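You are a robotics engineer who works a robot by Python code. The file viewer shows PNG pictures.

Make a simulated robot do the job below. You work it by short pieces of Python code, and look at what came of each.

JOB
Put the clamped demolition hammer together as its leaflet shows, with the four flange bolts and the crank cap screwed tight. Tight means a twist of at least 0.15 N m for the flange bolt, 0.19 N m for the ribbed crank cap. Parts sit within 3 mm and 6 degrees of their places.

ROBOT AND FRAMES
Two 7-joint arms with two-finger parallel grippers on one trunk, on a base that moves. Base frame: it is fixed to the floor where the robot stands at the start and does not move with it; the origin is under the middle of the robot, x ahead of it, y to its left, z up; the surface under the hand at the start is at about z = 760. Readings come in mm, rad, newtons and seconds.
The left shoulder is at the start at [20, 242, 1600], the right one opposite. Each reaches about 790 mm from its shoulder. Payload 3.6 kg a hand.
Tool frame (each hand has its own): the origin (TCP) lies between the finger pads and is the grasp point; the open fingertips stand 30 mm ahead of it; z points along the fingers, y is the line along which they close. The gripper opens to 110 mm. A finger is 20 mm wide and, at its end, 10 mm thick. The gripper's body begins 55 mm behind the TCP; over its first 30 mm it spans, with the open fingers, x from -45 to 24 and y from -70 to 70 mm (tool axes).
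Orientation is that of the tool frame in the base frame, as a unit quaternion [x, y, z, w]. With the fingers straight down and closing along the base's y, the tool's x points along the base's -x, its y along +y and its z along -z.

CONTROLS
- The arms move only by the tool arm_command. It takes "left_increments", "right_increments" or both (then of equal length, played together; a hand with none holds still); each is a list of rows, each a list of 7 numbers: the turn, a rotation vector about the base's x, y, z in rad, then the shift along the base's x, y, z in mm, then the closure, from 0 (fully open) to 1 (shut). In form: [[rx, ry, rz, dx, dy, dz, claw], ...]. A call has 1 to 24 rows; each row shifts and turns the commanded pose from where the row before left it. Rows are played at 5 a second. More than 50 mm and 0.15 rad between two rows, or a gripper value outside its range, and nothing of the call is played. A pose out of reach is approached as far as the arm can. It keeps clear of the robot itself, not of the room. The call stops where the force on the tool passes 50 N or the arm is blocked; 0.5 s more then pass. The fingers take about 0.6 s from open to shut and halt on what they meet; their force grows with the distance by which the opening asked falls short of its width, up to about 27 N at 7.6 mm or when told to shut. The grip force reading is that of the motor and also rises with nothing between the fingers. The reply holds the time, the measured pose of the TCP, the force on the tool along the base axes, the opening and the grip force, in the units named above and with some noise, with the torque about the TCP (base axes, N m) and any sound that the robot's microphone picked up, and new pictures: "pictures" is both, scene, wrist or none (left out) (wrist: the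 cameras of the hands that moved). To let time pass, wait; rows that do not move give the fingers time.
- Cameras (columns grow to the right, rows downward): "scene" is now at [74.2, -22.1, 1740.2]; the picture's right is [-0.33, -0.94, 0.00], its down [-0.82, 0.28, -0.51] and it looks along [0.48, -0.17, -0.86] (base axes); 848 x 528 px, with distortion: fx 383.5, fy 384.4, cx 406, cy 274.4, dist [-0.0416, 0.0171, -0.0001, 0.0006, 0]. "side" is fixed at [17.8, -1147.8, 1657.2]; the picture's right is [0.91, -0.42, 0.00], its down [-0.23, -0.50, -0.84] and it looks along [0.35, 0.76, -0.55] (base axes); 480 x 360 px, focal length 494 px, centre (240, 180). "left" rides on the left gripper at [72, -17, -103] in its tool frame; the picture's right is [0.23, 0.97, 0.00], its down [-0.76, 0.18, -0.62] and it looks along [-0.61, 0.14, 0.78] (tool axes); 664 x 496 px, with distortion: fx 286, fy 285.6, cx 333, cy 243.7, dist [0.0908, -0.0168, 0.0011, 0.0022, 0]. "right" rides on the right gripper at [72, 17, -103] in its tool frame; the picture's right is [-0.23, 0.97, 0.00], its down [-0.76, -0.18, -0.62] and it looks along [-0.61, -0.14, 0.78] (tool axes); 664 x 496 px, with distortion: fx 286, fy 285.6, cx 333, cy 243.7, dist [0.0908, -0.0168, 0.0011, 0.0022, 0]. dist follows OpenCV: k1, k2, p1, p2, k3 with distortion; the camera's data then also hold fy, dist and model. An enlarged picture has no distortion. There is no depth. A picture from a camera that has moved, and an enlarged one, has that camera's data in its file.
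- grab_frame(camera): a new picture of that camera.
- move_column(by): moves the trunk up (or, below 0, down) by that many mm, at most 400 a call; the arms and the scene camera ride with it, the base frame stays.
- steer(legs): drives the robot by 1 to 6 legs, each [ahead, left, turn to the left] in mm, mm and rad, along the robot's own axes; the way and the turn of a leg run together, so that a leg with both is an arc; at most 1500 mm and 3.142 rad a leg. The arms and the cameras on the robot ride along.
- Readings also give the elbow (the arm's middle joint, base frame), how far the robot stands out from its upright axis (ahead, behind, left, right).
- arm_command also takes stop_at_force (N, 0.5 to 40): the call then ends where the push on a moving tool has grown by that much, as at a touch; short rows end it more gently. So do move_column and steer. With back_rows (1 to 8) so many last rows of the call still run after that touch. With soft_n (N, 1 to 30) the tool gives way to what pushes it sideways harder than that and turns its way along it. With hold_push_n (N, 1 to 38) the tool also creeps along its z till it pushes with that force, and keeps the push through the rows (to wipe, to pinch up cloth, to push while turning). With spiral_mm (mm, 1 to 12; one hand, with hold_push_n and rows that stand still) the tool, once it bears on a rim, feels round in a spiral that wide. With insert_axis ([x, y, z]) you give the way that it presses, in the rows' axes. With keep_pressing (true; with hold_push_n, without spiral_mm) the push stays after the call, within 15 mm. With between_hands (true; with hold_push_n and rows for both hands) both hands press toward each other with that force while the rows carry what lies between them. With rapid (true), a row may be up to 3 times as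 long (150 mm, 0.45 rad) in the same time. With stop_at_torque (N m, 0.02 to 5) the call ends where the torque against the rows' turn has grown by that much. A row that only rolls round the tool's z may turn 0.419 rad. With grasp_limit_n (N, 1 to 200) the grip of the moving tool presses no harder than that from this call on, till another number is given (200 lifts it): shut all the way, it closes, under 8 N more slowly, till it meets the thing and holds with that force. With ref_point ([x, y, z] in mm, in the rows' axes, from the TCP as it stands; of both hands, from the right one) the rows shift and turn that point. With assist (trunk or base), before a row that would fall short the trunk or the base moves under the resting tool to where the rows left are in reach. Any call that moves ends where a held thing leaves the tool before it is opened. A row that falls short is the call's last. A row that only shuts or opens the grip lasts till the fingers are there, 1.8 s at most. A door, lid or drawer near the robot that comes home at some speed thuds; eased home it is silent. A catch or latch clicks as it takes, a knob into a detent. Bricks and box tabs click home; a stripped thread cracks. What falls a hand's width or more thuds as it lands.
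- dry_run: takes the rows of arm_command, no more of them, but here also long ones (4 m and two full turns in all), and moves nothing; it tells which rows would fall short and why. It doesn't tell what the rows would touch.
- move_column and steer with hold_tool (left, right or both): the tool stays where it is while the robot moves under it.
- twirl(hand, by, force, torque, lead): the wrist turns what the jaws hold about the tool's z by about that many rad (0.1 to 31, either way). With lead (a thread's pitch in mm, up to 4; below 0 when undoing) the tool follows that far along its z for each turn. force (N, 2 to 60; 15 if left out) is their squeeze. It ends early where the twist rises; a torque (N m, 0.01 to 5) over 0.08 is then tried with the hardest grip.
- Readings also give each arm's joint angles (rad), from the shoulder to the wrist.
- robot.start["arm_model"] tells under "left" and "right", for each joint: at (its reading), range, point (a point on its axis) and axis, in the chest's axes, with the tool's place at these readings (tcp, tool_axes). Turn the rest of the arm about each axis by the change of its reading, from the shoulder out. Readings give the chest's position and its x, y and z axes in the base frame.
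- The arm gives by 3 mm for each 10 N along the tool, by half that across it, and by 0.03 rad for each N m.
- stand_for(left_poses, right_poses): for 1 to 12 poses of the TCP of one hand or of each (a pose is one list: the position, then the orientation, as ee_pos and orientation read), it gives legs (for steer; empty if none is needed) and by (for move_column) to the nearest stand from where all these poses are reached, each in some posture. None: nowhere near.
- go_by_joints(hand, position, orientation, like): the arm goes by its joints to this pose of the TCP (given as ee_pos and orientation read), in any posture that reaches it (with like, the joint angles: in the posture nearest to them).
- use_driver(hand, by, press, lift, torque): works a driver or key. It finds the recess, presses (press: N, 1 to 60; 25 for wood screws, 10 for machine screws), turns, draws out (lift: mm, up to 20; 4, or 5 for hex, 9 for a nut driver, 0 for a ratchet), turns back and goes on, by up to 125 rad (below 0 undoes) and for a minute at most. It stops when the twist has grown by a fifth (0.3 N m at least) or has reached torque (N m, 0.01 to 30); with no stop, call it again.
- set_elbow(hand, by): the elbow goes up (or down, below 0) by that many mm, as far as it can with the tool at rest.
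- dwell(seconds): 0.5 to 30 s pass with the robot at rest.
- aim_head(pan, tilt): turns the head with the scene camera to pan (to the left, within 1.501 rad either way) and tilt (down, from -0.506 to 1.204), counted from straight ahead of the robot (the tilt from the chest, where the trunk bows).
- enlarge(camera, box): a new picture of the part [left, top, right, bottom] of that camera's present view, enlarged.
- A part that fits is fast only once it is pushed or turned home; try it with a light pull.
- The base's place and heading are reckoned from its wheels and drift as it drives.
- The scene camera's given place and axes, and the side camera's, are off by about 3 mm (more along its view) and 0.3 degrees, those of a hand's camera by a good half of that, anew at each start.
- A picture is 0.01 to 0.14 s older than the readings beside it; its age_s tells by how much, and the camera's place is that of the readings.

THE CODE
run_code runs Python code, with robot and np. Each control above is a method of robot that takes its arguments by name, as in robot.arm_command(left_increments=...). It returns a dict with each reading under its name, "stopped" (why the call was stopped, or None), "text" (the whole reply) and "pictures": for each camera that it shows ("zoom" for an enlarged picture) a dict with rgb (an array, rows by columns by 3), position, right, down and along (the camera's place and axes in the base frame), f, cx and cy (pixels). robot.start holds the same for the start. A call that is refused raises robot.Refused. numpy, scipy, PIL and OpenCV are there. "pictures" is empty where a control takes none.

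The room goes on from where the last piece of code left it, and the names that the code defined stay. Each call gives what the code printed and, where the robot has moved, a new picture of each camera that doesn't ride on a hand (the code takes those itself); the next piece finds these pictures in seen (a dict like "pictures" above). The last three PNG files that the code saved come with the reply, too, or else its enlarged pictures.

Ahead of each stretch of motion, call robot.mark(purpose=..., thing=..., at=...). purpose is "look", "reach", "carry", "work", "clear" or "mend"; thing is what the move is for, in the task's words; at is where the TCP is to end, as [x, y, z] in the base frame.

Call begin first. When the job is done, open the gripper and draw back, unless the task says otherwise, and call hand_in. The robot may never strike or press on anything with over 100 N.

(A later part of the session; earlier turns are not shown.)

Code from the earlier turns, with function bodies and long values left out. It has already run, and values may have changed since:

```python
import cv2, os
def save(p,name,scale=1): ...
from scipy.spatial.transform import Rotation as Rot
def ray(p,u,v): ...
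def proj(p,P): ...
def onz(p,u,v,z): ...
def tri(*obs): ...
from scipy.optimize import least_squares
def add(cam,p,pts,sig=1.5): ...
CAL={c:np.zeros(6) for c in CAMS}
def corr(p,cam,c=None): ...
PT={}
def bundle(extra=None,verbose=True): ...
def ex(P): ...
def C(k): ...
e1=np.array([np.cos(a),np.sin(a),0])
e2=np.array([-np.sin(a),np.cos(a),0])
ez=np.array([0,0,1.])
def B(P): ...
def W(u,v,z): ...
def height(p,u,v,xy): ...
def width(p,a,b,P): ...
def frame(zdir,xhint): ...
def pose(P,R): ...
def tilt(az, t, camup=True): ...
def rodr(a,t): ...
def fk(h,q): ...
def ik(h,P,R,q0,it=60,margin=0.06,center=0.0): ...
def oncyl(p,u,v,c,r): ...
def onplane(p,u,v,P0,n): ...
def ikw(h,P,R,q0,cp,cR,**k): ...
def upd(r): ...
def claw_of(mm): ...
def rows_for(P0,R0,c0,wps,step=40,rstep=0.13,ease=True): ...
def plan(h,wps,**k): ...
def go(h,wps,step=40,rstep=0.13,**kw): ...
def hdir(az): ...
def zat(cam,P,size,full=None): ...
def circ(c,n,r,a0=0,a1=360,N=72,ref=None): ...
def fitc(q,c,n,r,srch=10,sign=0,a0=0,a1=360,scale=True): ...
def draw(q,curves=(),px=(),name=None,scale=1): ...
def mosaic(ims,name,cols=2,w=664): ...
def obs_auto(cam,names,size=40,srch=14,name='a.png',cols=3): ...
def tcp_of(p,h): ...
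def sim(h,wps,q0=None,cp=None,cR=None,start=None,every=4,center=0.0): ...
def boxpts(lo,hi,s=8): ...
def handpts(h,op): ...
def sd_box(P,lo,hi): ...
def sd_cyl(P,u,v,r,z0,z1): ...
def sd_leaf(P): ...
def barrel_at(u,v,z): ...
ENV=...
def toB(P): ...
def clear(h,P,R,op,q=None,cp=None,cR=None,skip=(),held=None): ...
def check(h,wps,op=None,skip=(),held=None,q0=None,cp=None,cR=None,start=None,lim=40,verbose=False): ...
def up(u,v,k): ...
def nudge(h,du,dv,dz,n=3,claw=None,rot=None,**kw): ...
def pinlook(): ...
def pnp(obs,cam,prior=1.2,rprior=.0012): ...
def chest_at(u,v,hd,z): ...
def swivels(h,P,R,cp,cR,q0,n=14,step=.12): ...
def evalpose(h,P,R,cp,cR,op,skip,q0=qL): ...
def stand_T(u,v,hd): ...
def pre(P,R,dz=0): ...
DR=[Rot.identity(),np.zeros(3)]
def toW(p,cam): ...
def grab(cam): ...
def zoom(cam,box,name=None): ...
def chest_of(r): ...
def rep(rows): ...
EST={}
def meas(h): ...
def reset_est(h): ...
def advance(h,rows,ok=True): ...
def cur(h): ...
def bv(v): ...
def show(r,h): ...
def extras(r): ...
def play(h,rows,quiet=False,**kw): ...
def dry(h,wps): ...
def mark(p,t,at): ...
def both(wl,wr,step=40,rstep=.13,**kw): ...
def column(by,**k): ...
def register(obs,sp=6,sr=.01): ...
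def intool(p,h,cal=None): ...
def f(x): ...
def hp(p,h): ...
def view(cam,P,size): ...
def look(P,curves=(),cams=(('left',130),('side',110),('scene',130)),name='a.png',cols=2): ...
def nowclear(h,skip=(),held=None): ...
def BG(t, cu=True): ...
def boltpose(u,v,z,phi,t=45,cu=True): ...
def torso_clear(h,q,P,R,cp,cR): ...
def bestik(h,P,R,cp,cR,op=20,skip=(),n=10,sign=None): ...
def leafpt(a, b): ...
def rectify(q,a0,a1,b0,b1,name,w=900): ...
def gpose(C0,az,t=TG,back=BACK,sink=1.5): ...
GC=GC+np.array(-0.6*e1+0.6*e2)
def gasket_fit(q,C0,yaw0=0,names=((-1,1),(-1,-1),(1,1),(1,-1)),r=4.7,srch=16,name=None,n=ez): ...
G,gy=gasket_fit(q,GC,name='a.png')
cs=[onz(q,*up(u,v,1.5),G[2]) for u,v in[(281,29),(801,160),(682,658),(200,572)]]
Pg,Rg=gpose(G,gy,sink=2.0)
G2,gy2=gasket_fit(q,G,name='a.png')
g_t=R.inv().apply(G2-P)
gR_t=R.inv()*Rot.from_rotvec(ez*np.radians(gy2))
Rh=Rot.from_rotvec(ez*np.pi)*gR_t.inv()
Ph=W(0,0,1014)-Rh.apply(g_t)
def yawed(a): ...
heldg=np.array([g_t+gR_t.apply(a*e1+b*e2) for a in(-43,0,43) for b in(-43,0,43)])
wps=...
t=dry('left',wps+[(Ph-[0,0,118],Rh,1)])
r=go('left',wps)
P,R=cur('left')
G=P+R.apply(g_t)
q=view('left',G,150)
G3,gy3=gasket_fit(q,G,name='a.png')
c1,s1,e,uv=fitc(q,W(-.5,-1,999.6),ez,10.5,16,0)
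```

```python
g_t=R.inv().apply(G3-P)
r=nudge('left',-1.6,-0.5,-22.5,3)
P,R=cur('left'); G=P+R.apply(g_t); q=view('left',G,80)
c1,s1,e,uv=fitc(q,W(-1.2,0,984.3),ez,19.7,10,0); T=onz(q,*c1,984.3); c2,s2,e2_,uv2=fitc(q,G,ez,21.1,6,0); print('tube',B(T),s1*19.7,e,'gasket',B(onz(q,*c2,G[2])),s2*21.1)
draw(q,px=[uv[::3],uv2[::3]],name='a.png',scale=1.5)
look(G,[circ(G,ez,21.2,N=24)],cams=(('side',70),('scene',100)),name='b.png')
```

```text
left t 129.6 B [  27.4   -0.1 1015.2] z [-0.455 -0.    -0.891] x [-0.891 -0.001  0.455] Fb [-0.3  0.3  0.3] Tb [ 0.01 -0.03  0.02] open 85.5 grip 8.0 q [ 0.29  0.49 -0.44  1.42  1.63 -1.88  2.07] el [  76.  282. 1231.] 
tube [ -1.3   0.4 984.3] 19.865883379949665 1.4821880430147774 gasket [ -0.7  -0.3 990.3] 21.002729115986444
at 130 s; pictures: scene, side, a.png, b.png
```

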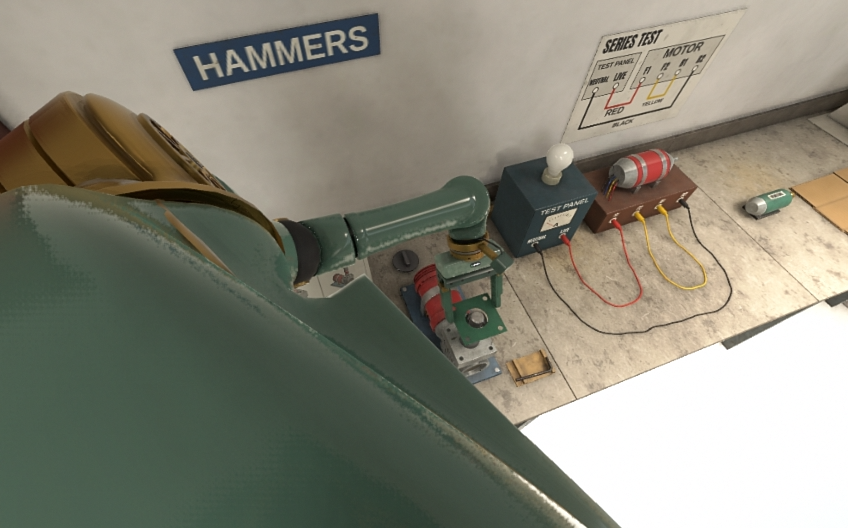

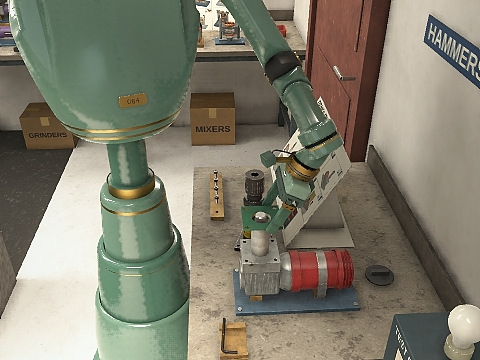

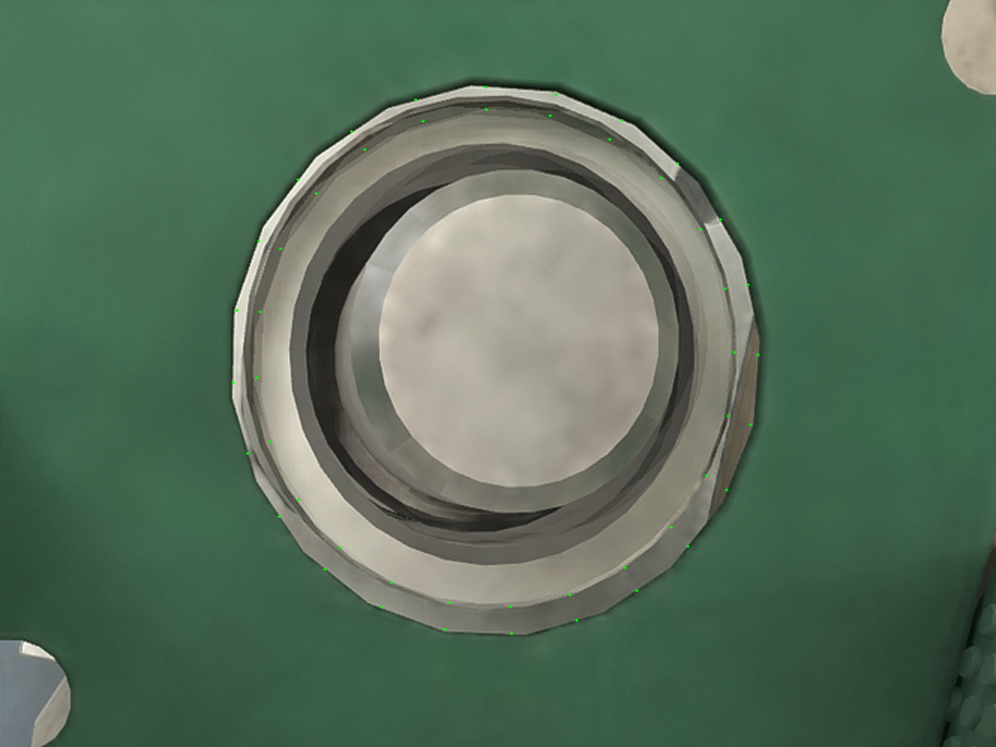

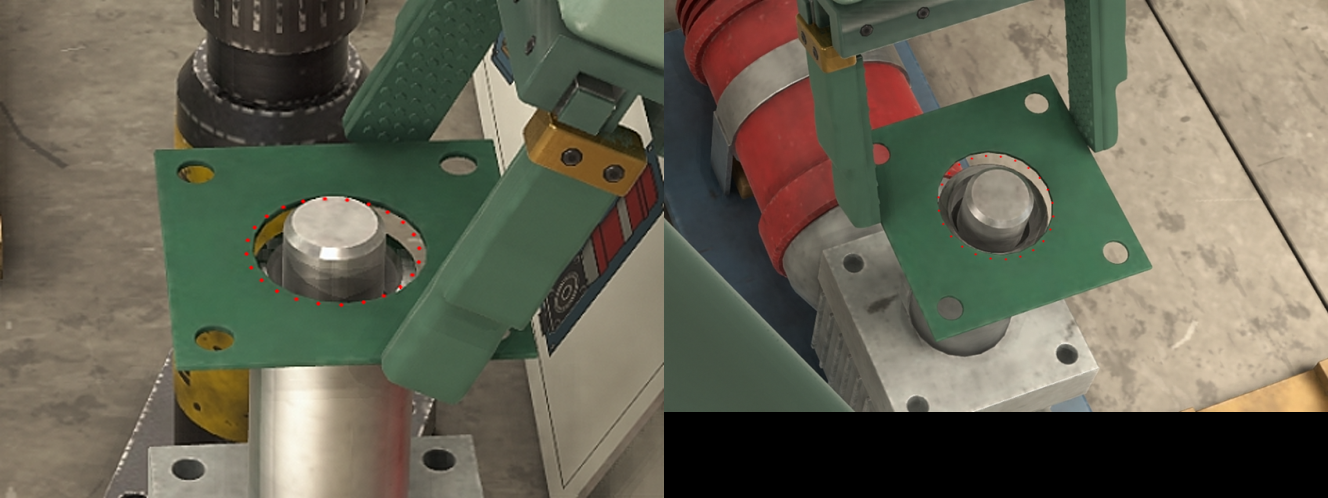

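```python
d=-0.9*e1+0.35*e2
rows=[[0,0,0,d[0],d[1],-1,1]]+[[0,0,0,0,0,-2,1]]*5+[[0,0,0,0,0,-4.5,1]]*16
r=play('left',rows,stop_at_force=3)
P,R=cur('left'); G=P+R.apply(g_t); q=view('left',G,140); G3,gy3=gasket_fit(q,G,r=4.5,srch=10); print(B(G),B(G3),gy3)
draw(q,[circ(PT[k],ez,4.25,N=10) for k in('NL','NR','FL','FR')],name='a.png',scale=1.5)
look(G,[circ(G,ez,21.2,N=24)],cams=(('side',110),('scene',140)),name='b.png')
```

```text
left t 134.4 B [ 26.5   0.3 932. ] z [-0.455  0.001 -0.89 ] x [-0.89  -0.001  0.455] Fb [-0.2 -0.2 -0.9] Tb [-0.01 -0.    0.02] open 85.5 grip 7.8 q [ 0.32  0.35 -0.42  1.05  1.44 -1.66  1.74] el [  43.  256. 1217.] 
-1 1 4.52 0.08 | -1 -1 4.45 0.47 | 1 1 4.64 0.87 | 1 -1 4.48 0.58 | res [-7.2  8.  -0.1 -2.3  2.2 -0.1  0.2  0.   0.6]
[ -1.6   0.2 907. ] [ -1.8   0.2 908. ] 0.13858285210759064
at 134 s; pictures: scene, side, a.png, b.png
```

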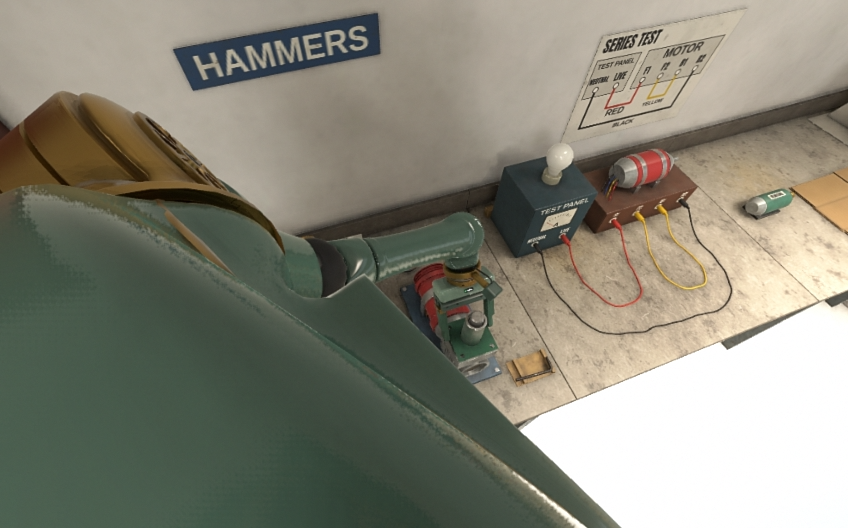

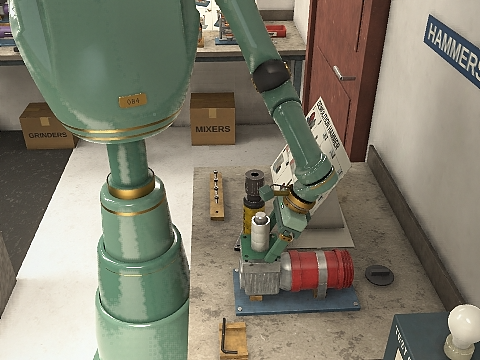

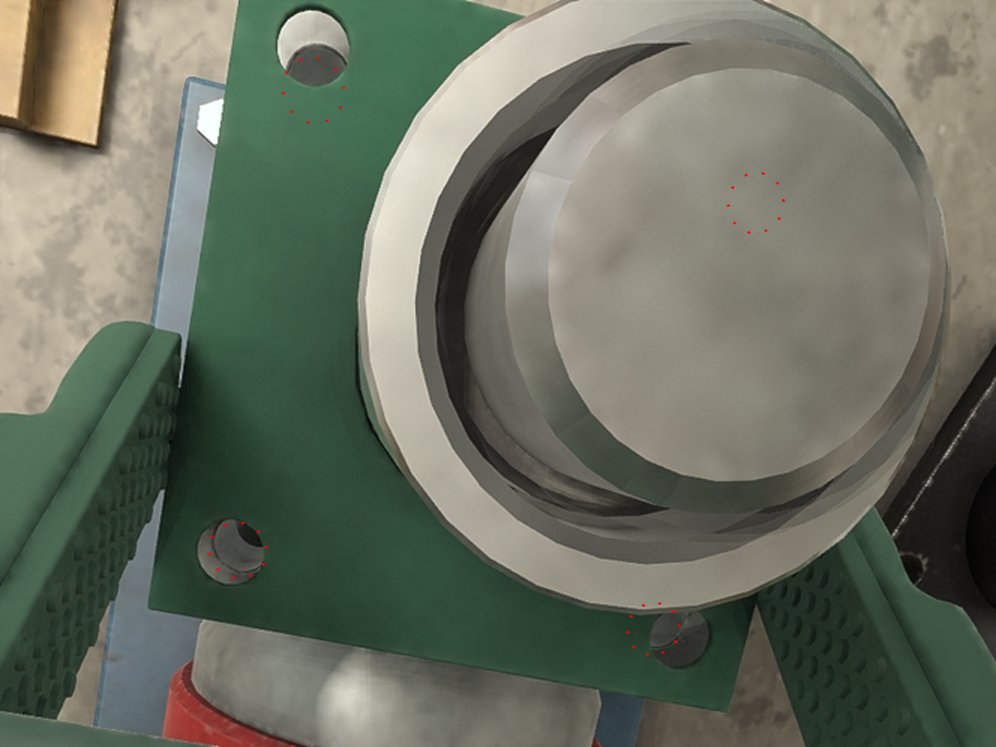

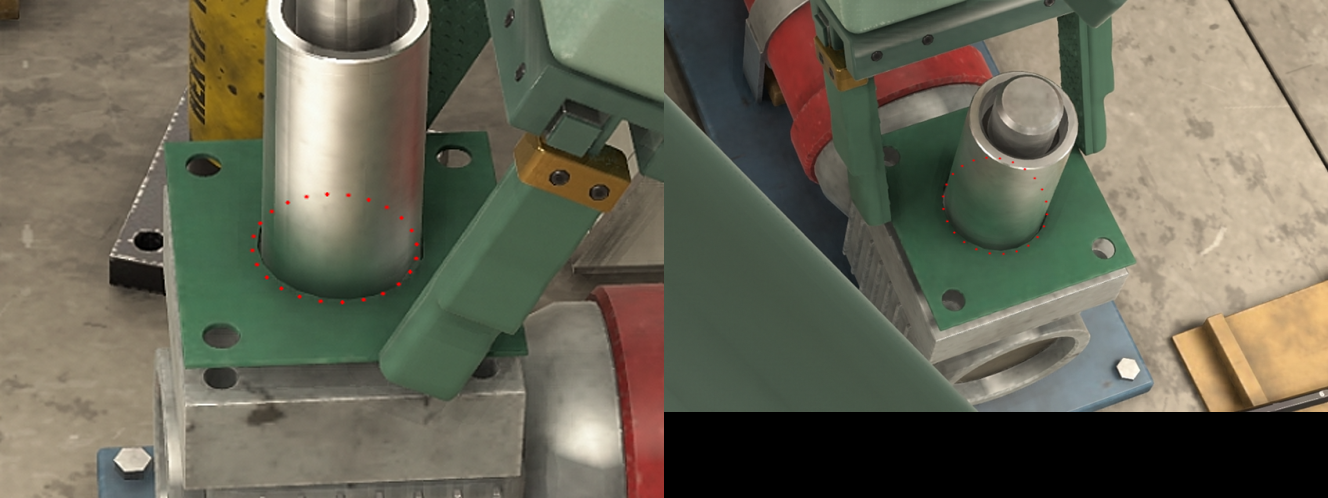

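```python
rows=[[0,0,0,0,0,-2,1]]*2+[[0,0,0,0,0,-1.2,1]]*8
r=play('left',rows,stop_at_force=3)
P,R=cur('left'); G=P+R.apply(g_t); print(B(G))
look(G,[],cams=(('left',140),('side',110),('scene',140)),name='b.png')
```

```text
left t 136.1 B [ 26.3   0.7 926.8] z [-0.457  0.001 -0.89 ] x [-0.89  -0.     0.457] Fb [ 0.3 -0.5  1.6] Tb [-0.03  0.03  0.  ] open 85.4 grip 8.7 q [ 0.33  0.35 -0.42  1.02  1.43 -1.64  1.7 ] el [  41.  254. 1220.] STOP stopped in row 6 (left hand): the force on the tool changed by as much as was asked; the commanded pose now lies on the row's line, as far along as the tool got
[ -1.9   0.6 902. ]
at 136 s; pictures: scene, side, b.png
```

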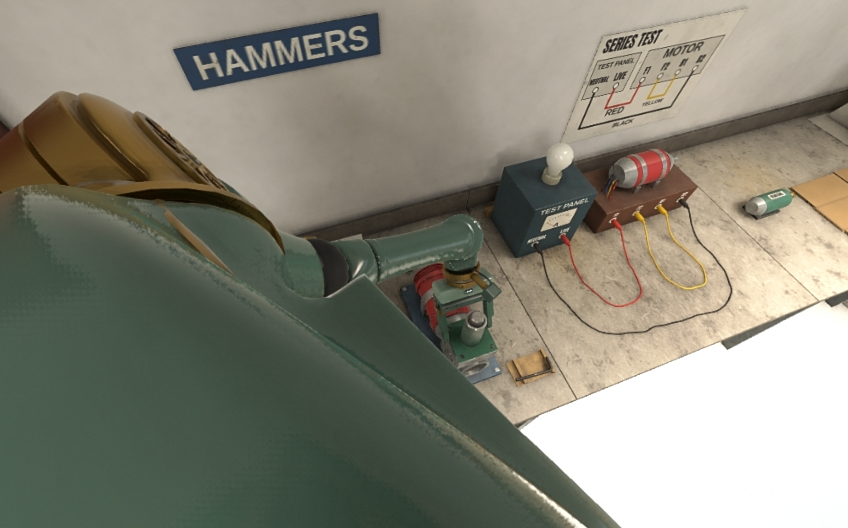

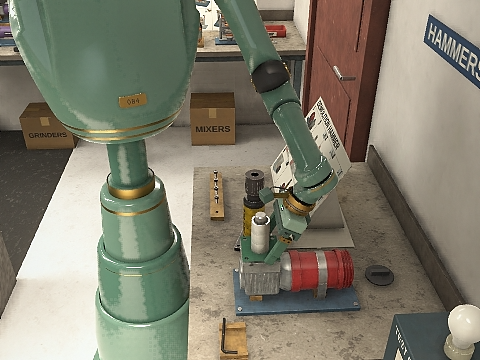

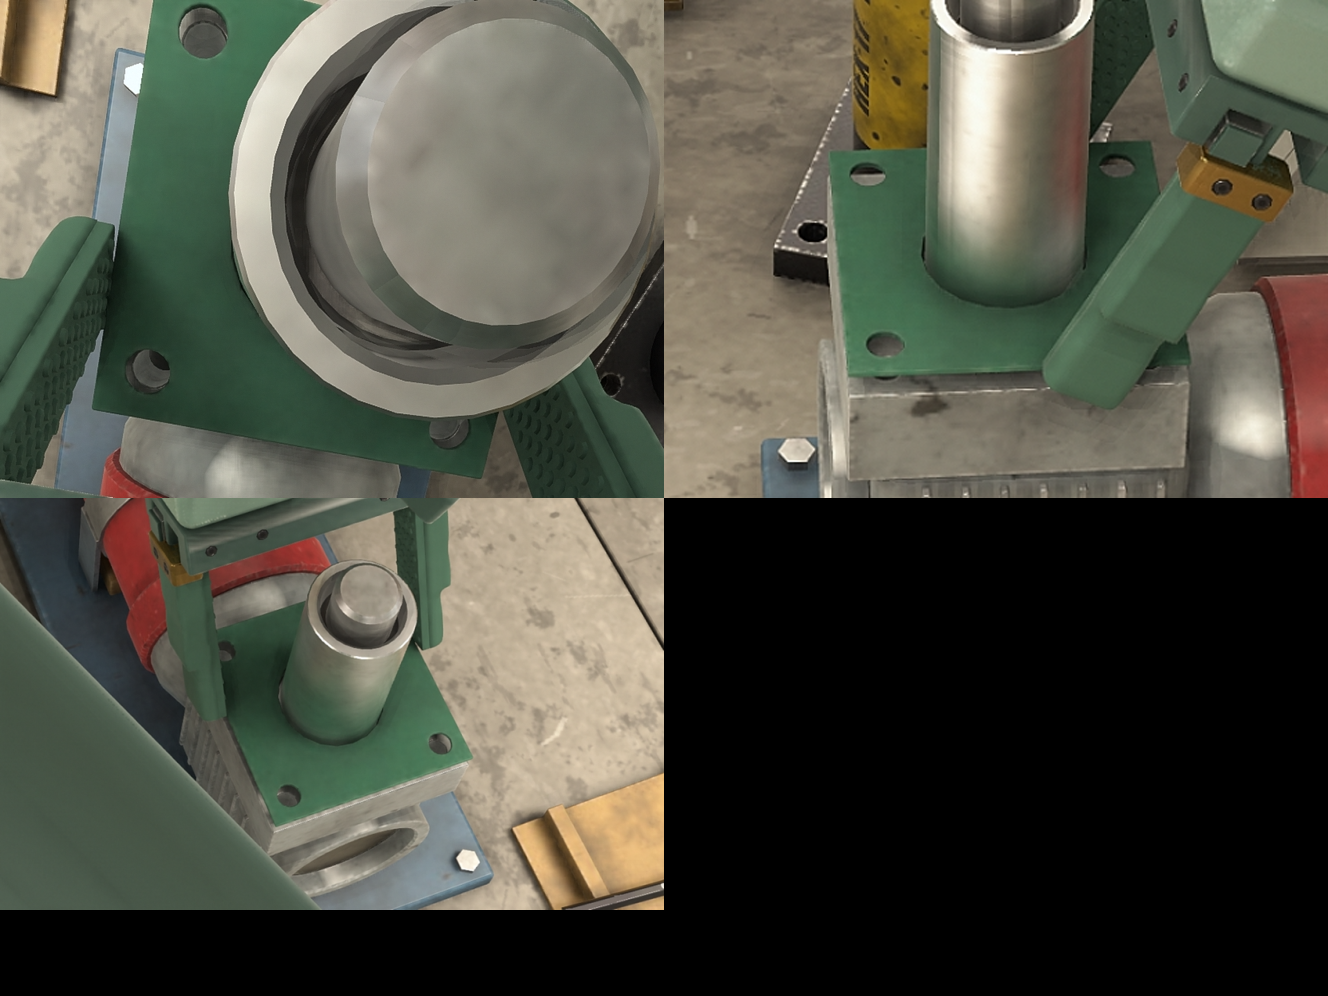

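```python
mark('clear','gasket',P)
r=play('left',[[0,0,0,0,0,0.3,claw_of(94)]])
def holes_look(z,name='a.png',cams=('left','scene','side'),names=('NL','NR','FL','FR'),size=24):
    ims=[]
    for cam in cams:
        for k in names:
            Pk=np.r_[PT[k][:2],z]
            try:
                q=view(cam,Pk,size); u,v=proj(q,Pk); s_=q['f']/((Pk-q['position'])@q['along'])*size/2
                im=cv2.getRectSubPix(np.asarray(q['rgb']).astype(np.uint8),(int(2*s_),int(2*s_)),(float(u),float(v)))
            except Exception as e: im=np.zeros((50,50,3),np.uint8)
            ims.append(im)
    mosaic(ims,name,len(names),w=300)
holes_look(895.7)
look(W(0,0,896),[],cams=(('side',110),('scene',140)),name='b.png')
```

```text
left t 136.9 B [ 26.3   0.6 927.2] z [-0.457  0.001 -0.89 ] x [-0.89  -0.001  0.457] Fb [-0.6 -0.2  0.4] Tb [ 0.01 -0.01 -0.01] open 94.3 grip 0.0 q [ 0.33  0.35 -0.42  1.02  1.43 -1.64  1.71] el [  41.  254. 1220.]
at 137 s; pictures: scene, side, a.png, b.png
```

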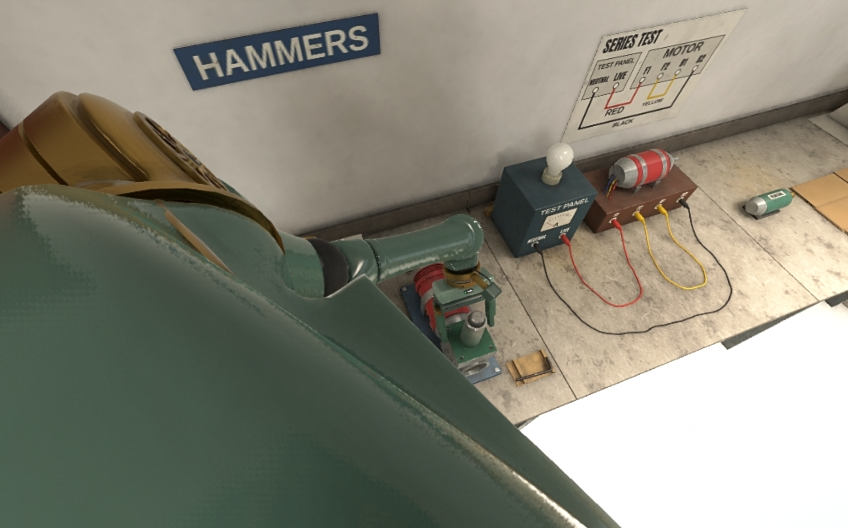

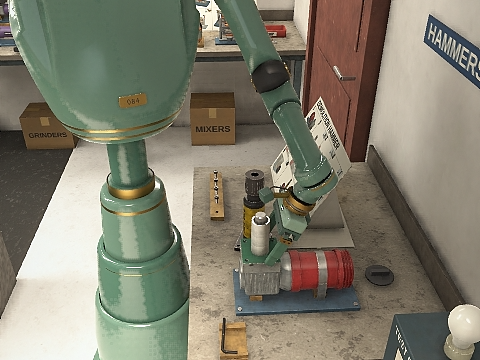

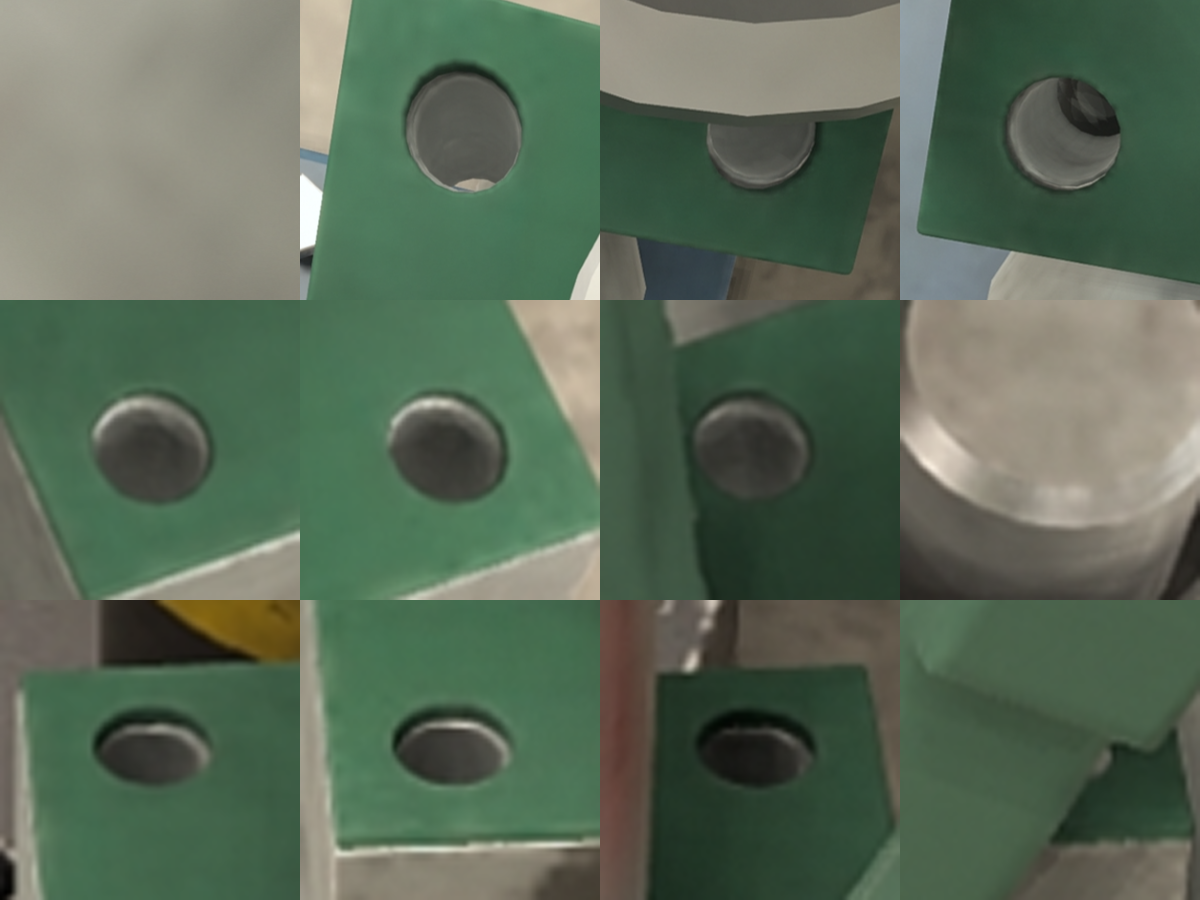

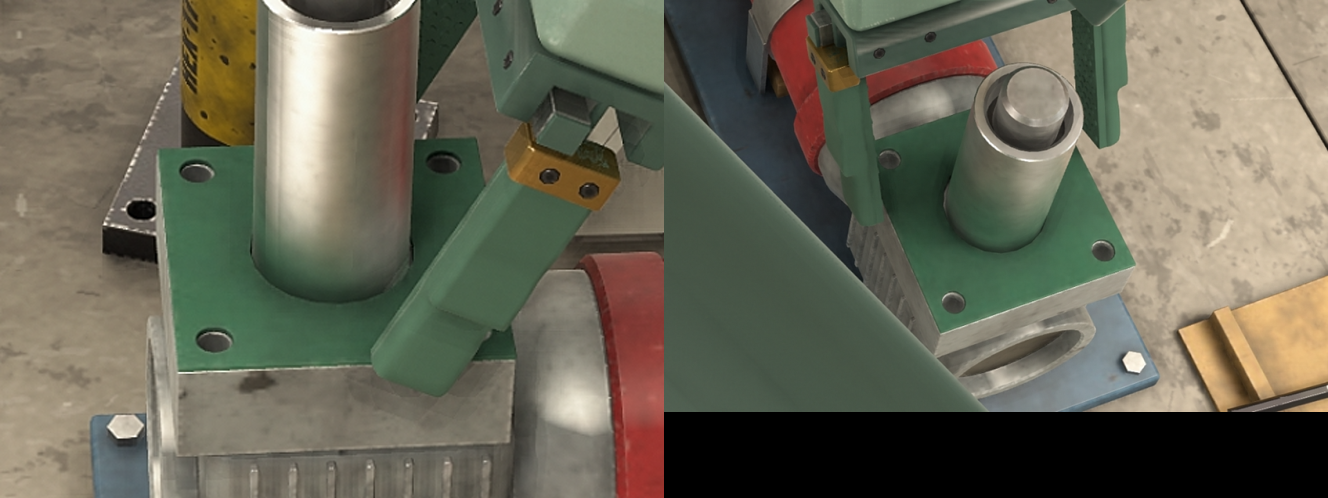

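```python
q=view('left',W(0,0,896),150); G3,gy3=gasket_fit(q,W(-1.6,0.6,895.7),r=4.5,srch=8,names=((-1,-1),(1,-1),(1,1))); print(B(G3),gy3)
# shift the drift estimate toward what the left hand sees; keep the scene camera where it is
sh=1.3*e1-0.4*e2; DR[1]=DR[1]+sh
sc=grab('scene'); CAL['scene'][3:]-=np.stack([sc['right'],sc['down'],sc['along']])@sh
for h in EST: EST[h][0]=EST[h][0]+sh
del ENV['gasket']
FB=(PT['fl1']+PT['fl3'])/2; v_=bv(PT['fl3']-PT['fl2'])+bv(PT['fl4']-PT['fl1']); byaw=np.degrees(np.arctan2(v_[1],v_[0])); print(B(FB),byaw,B(PT['btop']))
Rb=frame(-ez,hdir(180+byaw)); P,R=cur('left')
Pb=np.r_[FB[:2],972]
wps=[(P+[0,0,70]+12*e1,R,claw_of(94),3),(W(30,10,1055),tilt(180,15),claw_of(84)),(Pb+[0,0,75],Rb,claw_of(72))]
check('left',wps+[(Pb,Rb,claw_of(66))],skip=[('fing','house'),('fing','barrel')]); t=dry('left',wps+[(Pb,Rb,claw_of(66))]); assert 'every' in t
mark('reach','barrel',Pb)
r=go('left',wps)
q=view('left',FB,130); F1,fy=gasket_fit(q,FB,byaw,r=4.4,srch=12,names=((-1,1),(-1,-1)),name='a.png'); print(B(F1),fy)
q=view('left',np.r_[FB[:2],987],90); c1,s1,e,uv=fitc(q,np.r_[FB[:2],987],ez,23.5,16,0); print(B(onz(q,*c1,987)),s1*23.5,e); draw(q,px=[uv[::2]],name='b.png');
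```

```text
-1 -1 4.56 0.95 | 1 -1 4.48 0.28 | 1 1 4.4 0.55 | res [ 0.   0.8 -0.8 -0.9  0.8 -0.   0.5]
[ -1.8   0.6 896.5] -0.04151005282420636
[  2.5 183.3 771.1] -19.567698386902787 [  2.1 183.4 986.9]
ik err 0.000 q [-0.3   0.75 -0.54  2.02  0.9  -1.59  2.03]
   ('body', 'tube') (22.8, [31.0, 0.0, 946.0])
   ('fing', 'tube') (23.9, [24.0, 50.0, 1053.0])
   ('fing', 'motor') (36.8, [31.0, 0.0, 946.0])
6 every row is in reach
left t 139.5 B [   2.1  183.5 1048. ] z [ 0.001 -0.002 -1.   ] x [-0.942  0.335 -0.002] Fb [-0.7 -0.1 -0.2] Tb [-0.01 -0.03  0.  ] open 74.3 grip 0.0 q [-0.3   0.87 -0.48  2.29  1.1  -1.83  2.23] el [ 105.  454. 1281.] 
-1 1 4.61 0.45 | -1 -1 4.31 0.92 | res [ 0.7  0.2 -0.7 -0.1 -1.5]
[  1.1 184.2 768.9] -20.31992438388706
[  1.6 183.8 987. ] 23.831847463817603 1.3359063325605751
at 139 s; pictures: scene, side, a.png, b.png
```

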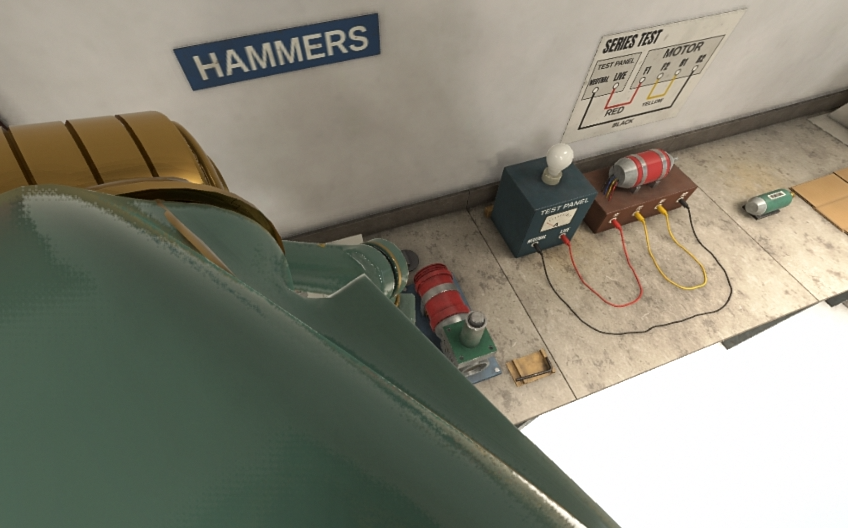

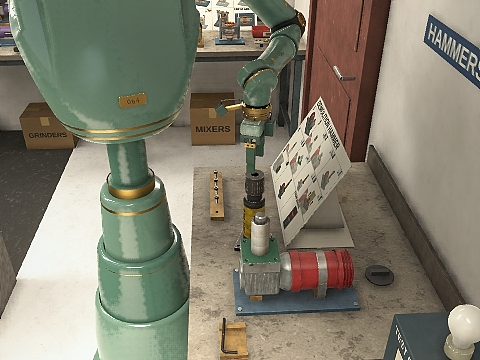

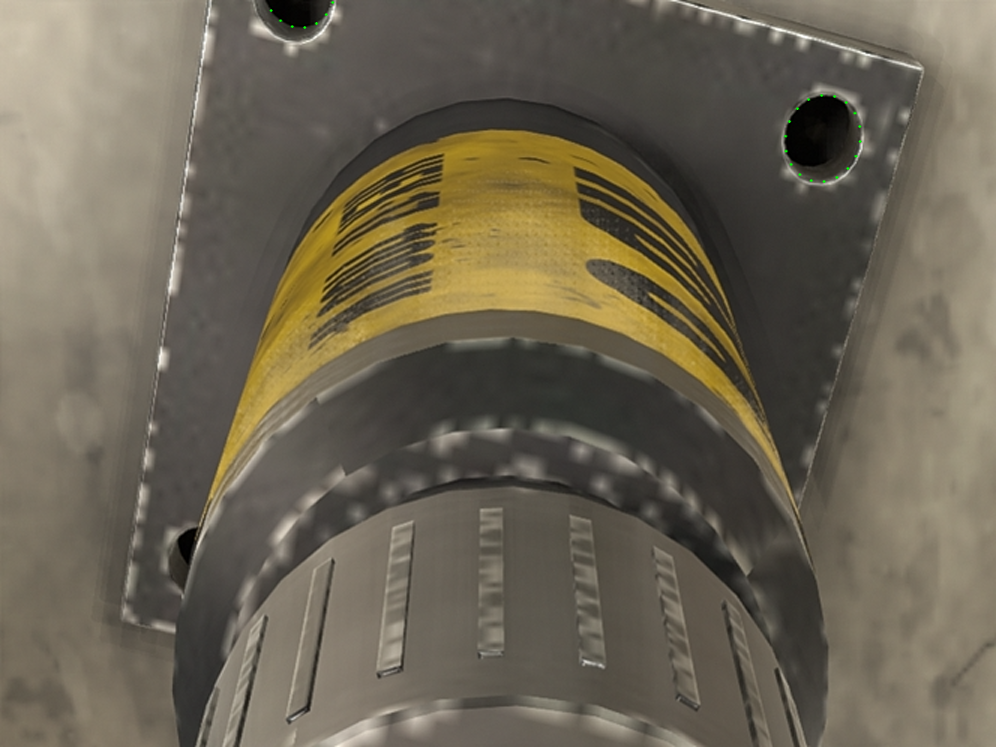

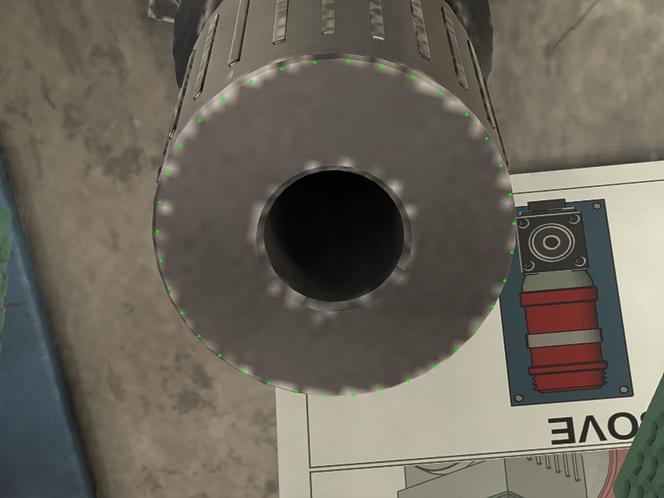

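```python
Pb=W(1.6,183.8,968)
r=go('left',[(Pb+[0,0,45],Rb,claw_of(66),2),(Pb,Rb,claw_of(58),2)])
r=play('left',[[0]*6+[1]],grasp_limit_n=200)
P,R=cur('left'); q=view('left',FB-25*e1,150); F1,fy=gasket_fit(q,W(1.6,183.8,771),byaw,r=4.4,srch=12,names=((-1,1),(-1,-1)),name='a.png'); print(B(F1),fy)
f_t=R.inv().apply(np.r_[F1[:2],771]-P); fR_t=R.inv()*Rot.from_rotvec(ez*np.radians(byaw)); print(f_t)
mark('carry','barrel',W(0,0,1225))
r=go('left',[(P+[0,0,60],R,1,5)])
P,R=cur('left'); F=P+R.apply(f_t); q=view('left',F-25*e1,150); F2,fy=gasket_fit(q,F,byaw,r=4.4,srch=12,names=((-1,1),(-1,-1)),name='b.png'); print(B(F),B(F2),fy)
```

```text
left t 141.3 B [  1.5 183.9 967.5] z [ 0.001 -0.001 -1.   ] x [-0.942  0.335 -0.001] Fb [-0.2  0.  -0.7] Tb [-0.02 -0.02 -0.03] open 57.5 grip 0.0 q [-0.29  0.75 -0.56  2.    0.88 -1.57  2.02] el [  79.  445. 1258.] 
left t 142.0 B [  1.6 183.8 967.2] z [ 0.001 -0.002 -1.   ] x [-0.942  0.335 -0.001] Fb [ 0.1 -3.1  0.3] Tb [ 0.1   0.26 -0.04] open 44.9 grip 26.5 q [-0.29  0.75 -0.56  2.    0.88 -1.57  2.02] el [  76.  444. 1249.] 
-1 1 4.6 0.32 | -1 -1 4.67 0.71 | res [-0.1 -0.   0.1  0.   0.2]
[  1.8 183.3 771.3] -19.548849657279185
[ -0.12    0.007 196.204]
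left t 144.2 B [   1.8  183.3 1027. ] z [ 0.    -0.002 -1.   ] x [-0.942  0.335 -0.001] Fb [  0.1   0.5 -20.3] Tb [-0.01  0.04  0.01] open 44.9 grip 27.5 q [-0.3   0.83 -0.5   2.21  1.04 -1.77  2.17] el [  98.  453. 1273.] 
-1 1 4.57 1.37 | -1 -1 4.28 1.09 | res [ 0.3  0.1 -0.3 -0.  -0.5]
[  2.  182.9 830.8] [  1.1 183.3 830. ] -19.91199645311283
at 144 s; pictures: scene, side, a.png, b.png
```

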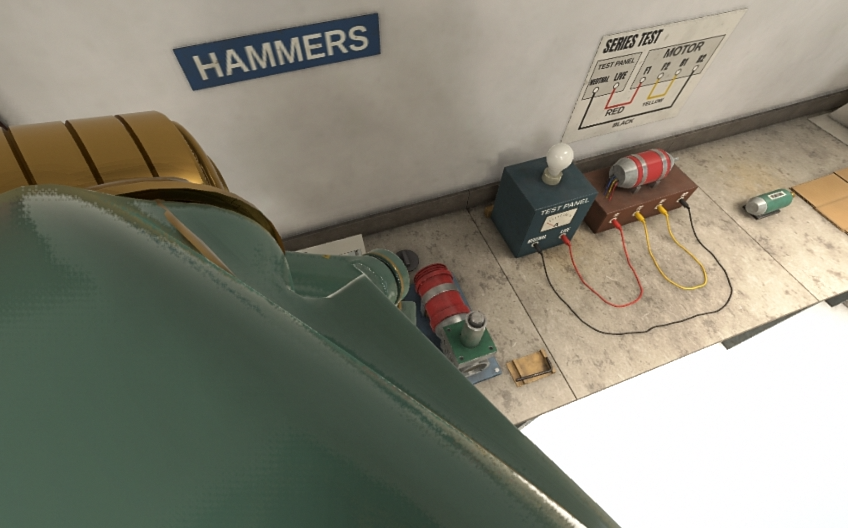

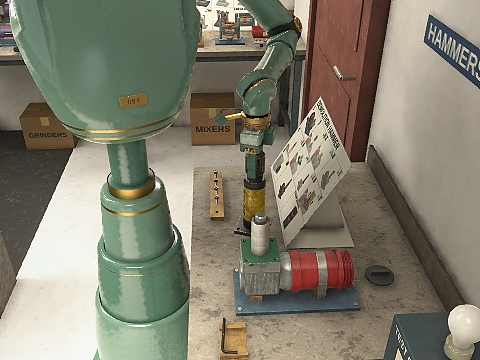

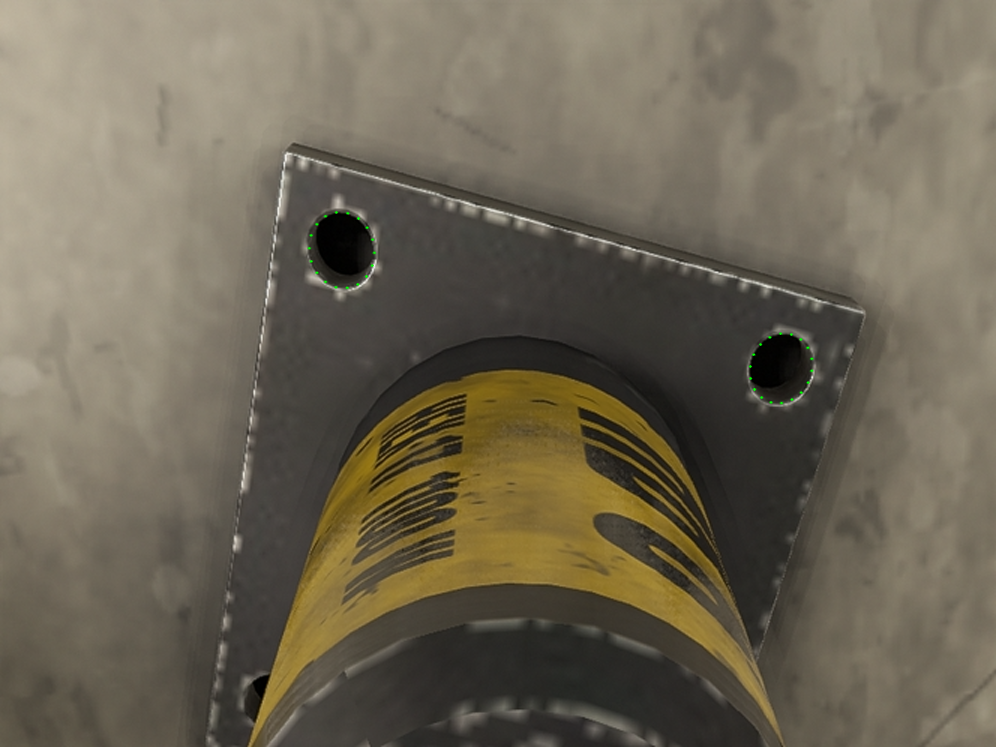

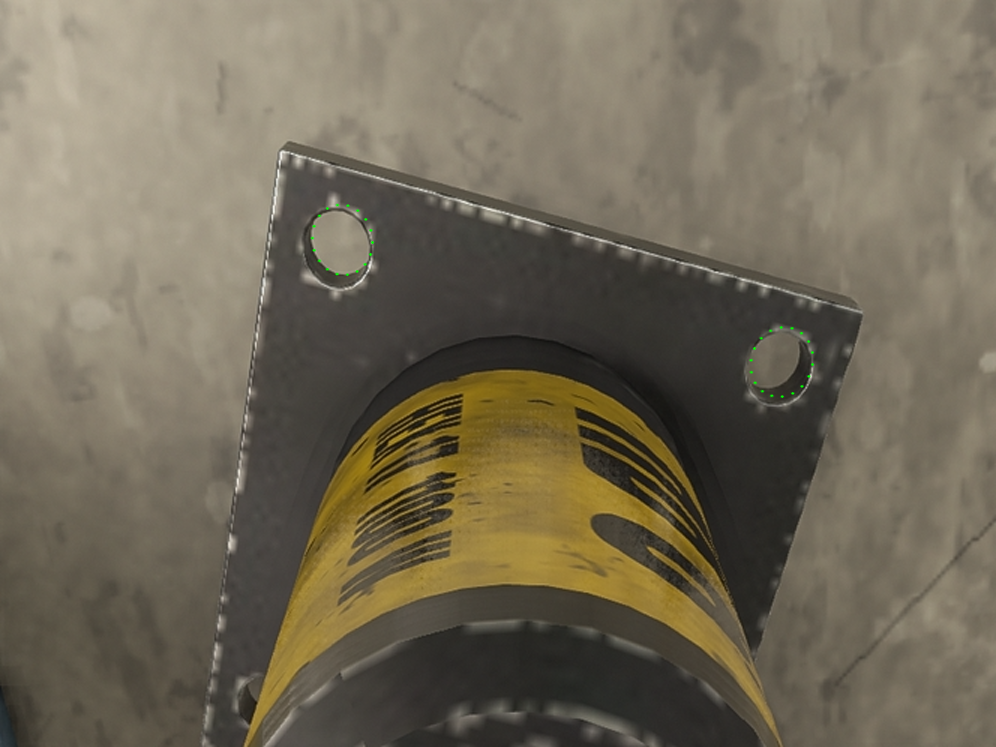

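```python
del ENV['barrel']
r=column(150); show(r,'left')
P,R=cur('left'); Rh=frame(-ez,fR_t.inv().as_matrix()[:,0]); Ph=W(0,0,1000+12+11)-Rh.apply(f_t)
heldb=np.array([f_t+fR_t.apply(a*e1+b*e2-11*ez) for a in(-43,0,43) for b in(-43,0,43)])
wps=[(W(1,110,Ph[2]+6),Rot.from_rotvec(ez*np.radians(8))*R,1,3),(Ph+[0,0,2],Rh,1,5),(Ph,Rh,1,1)]
check('left',wps,op=45,held=heldb); t=dry('left',wps+[(Ph-[0,0,118],Rh,1)]); assert 'every' in t
r=go('left',wps,step=25)
P,R=cur('left'); F=P+R.apply(f_t)
def flange_curves(F,yaw=0,zs=(0,)):
    Ry=Rot.from_rotvec(ez*np.radians(yaw)); return [circ(F+Ry.apply(33.05*(a*e1+b*e2)),ez,4.5,N=10) for a in(-1,1) for b in(-1,1)]+[[F+Ry.apply(43*(a*e1+b*e2))+k*ez for a in(-1,1) for b in(-1,1) for k in(0,-11)]]
look(W(0,0,1000),flange_curves(F)+[circ(W(0,0,984.3),ez,20.5,N=24)]+[circ(np.r_[PT[k][:2],895.7],ez,4.5,N=10) for k in('NL','NR')],cams=(('left',200),('side',110),('scene',150)))
```

```text
chest [222.0, -21.6, 1639.2] None []
left t 146.6 B [   1.5  183.4 1176.4] z [-0.    -0.002 -1.   ] x [-0.942  0.334 -0.   ] Fb [  0.5  -0.4 -20.1] Tb [-0.02  0.01  0.01] open 44.9 grip 26.7 q [-0.27  0.86 -0.55  2.21  1.04 -1.75  2.2 ] el [ 103.  448. 1429.] 
ik err 0.000 q [ 0.3   0.48 -0.62  1.84  1.36 -2.22  2.66]
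   ('held', 'tube') (12.0, [-0.0, -0.0, 1219.0])
10 every row is in reach
left t 149.0 B [  -0.1    0.2 1219.1] z [-0.001  0.001 -1.   ] x [-1.    -0.001  0.001] Fb [ -0.4   1.1 -19.2] Tb [-0.01 -0.01  0.03] open 44.9 grip 27.1 q [ 0.3   0.48 -0.62  1.83  1.36 -2.22  2.66] el [  71.  279. 1373.]
at 149 s; pictures: scene, side, a.png
```

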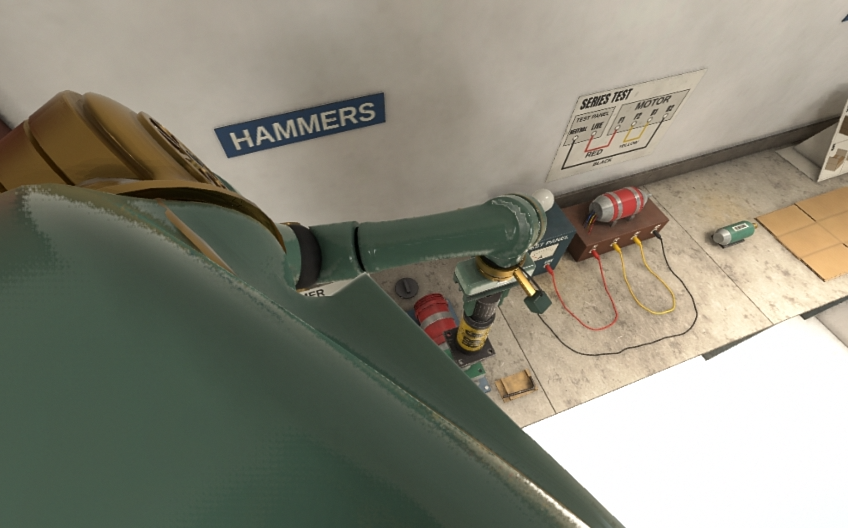

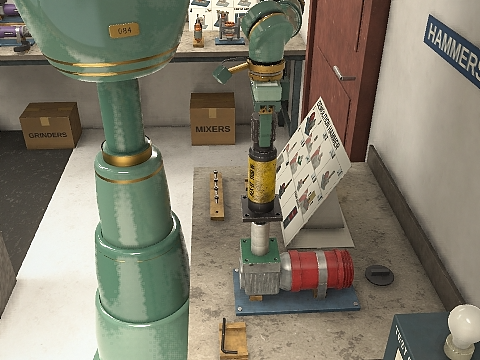

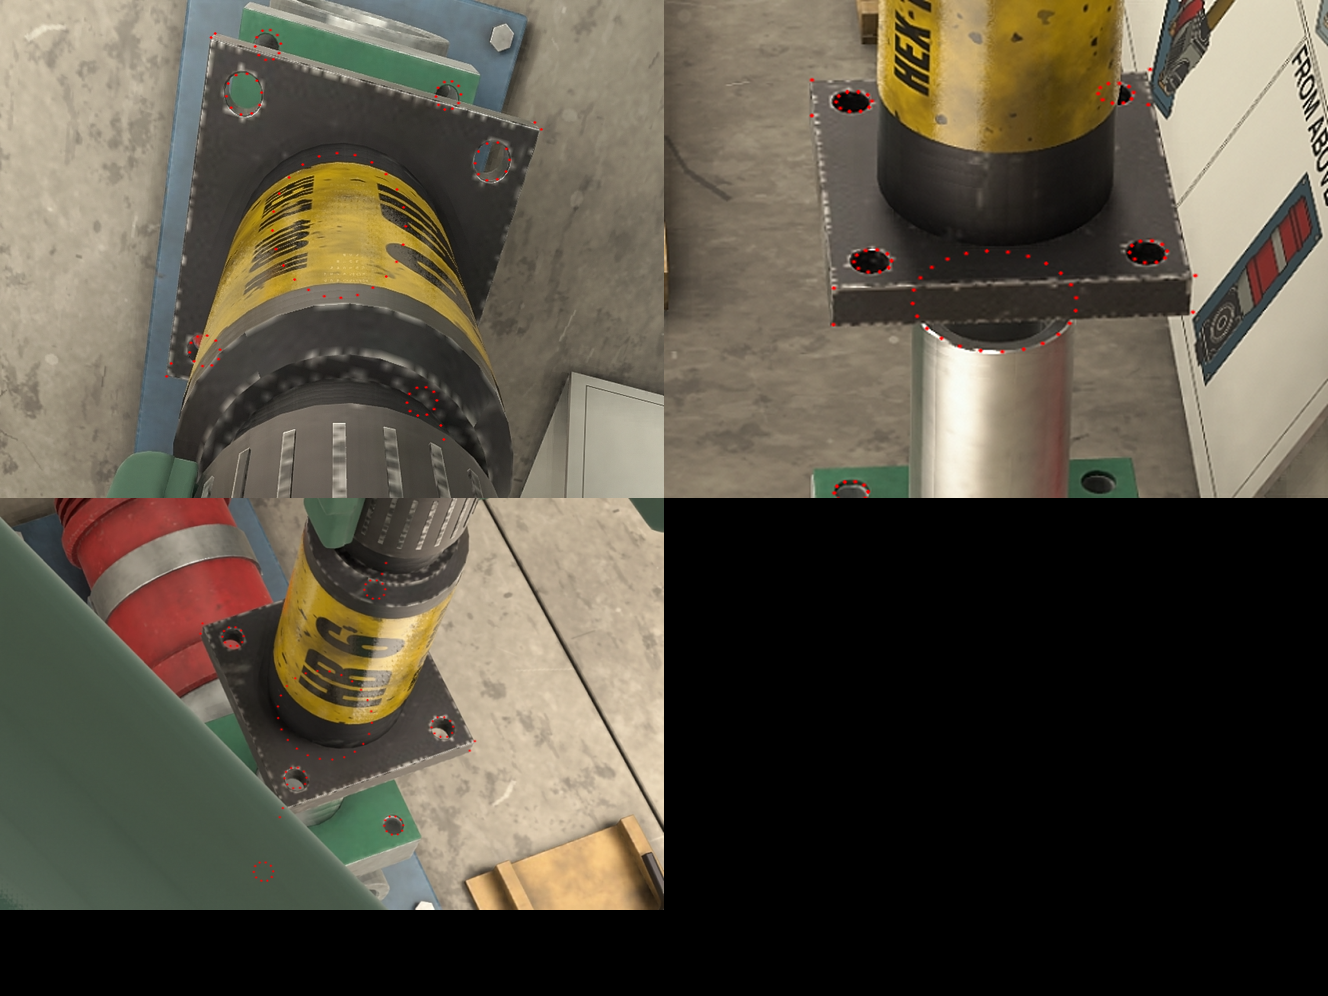

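```python
mark('carry','barrel',W(0,0,1103))
rows=[[0,0,0,0,0,-4.5,1]]*5+[[0,0,0,0,0,-2,1]]*5+[[0,0,0,0,0,-4.8,1]]*16
r=play('left',rows,stop_at_force=8)
P,R=cur('left'); F=P+R.apply(f_t); print(B(F))
look(F,flange_curves(F),cams=(('left',150),('side',110)))
```

```text
left t 155.5 B [  -0.    -0.5 1110. ] z [-0.001  0.001 -1.   ] x [-1.    -0.002  0.001] Fb [  0.    0.2 -19.4] Tb [-0.01  0.01 -0.03] open 44.9 grip 27.2 q [ 0.26  0.4  -0.68  1.48  1.01 -1.75  2.31] el [  40.  278. 1361.] 
[ -0.1  -0.4 913.8]
at 156 s; pictures: scene, side, a.png
```

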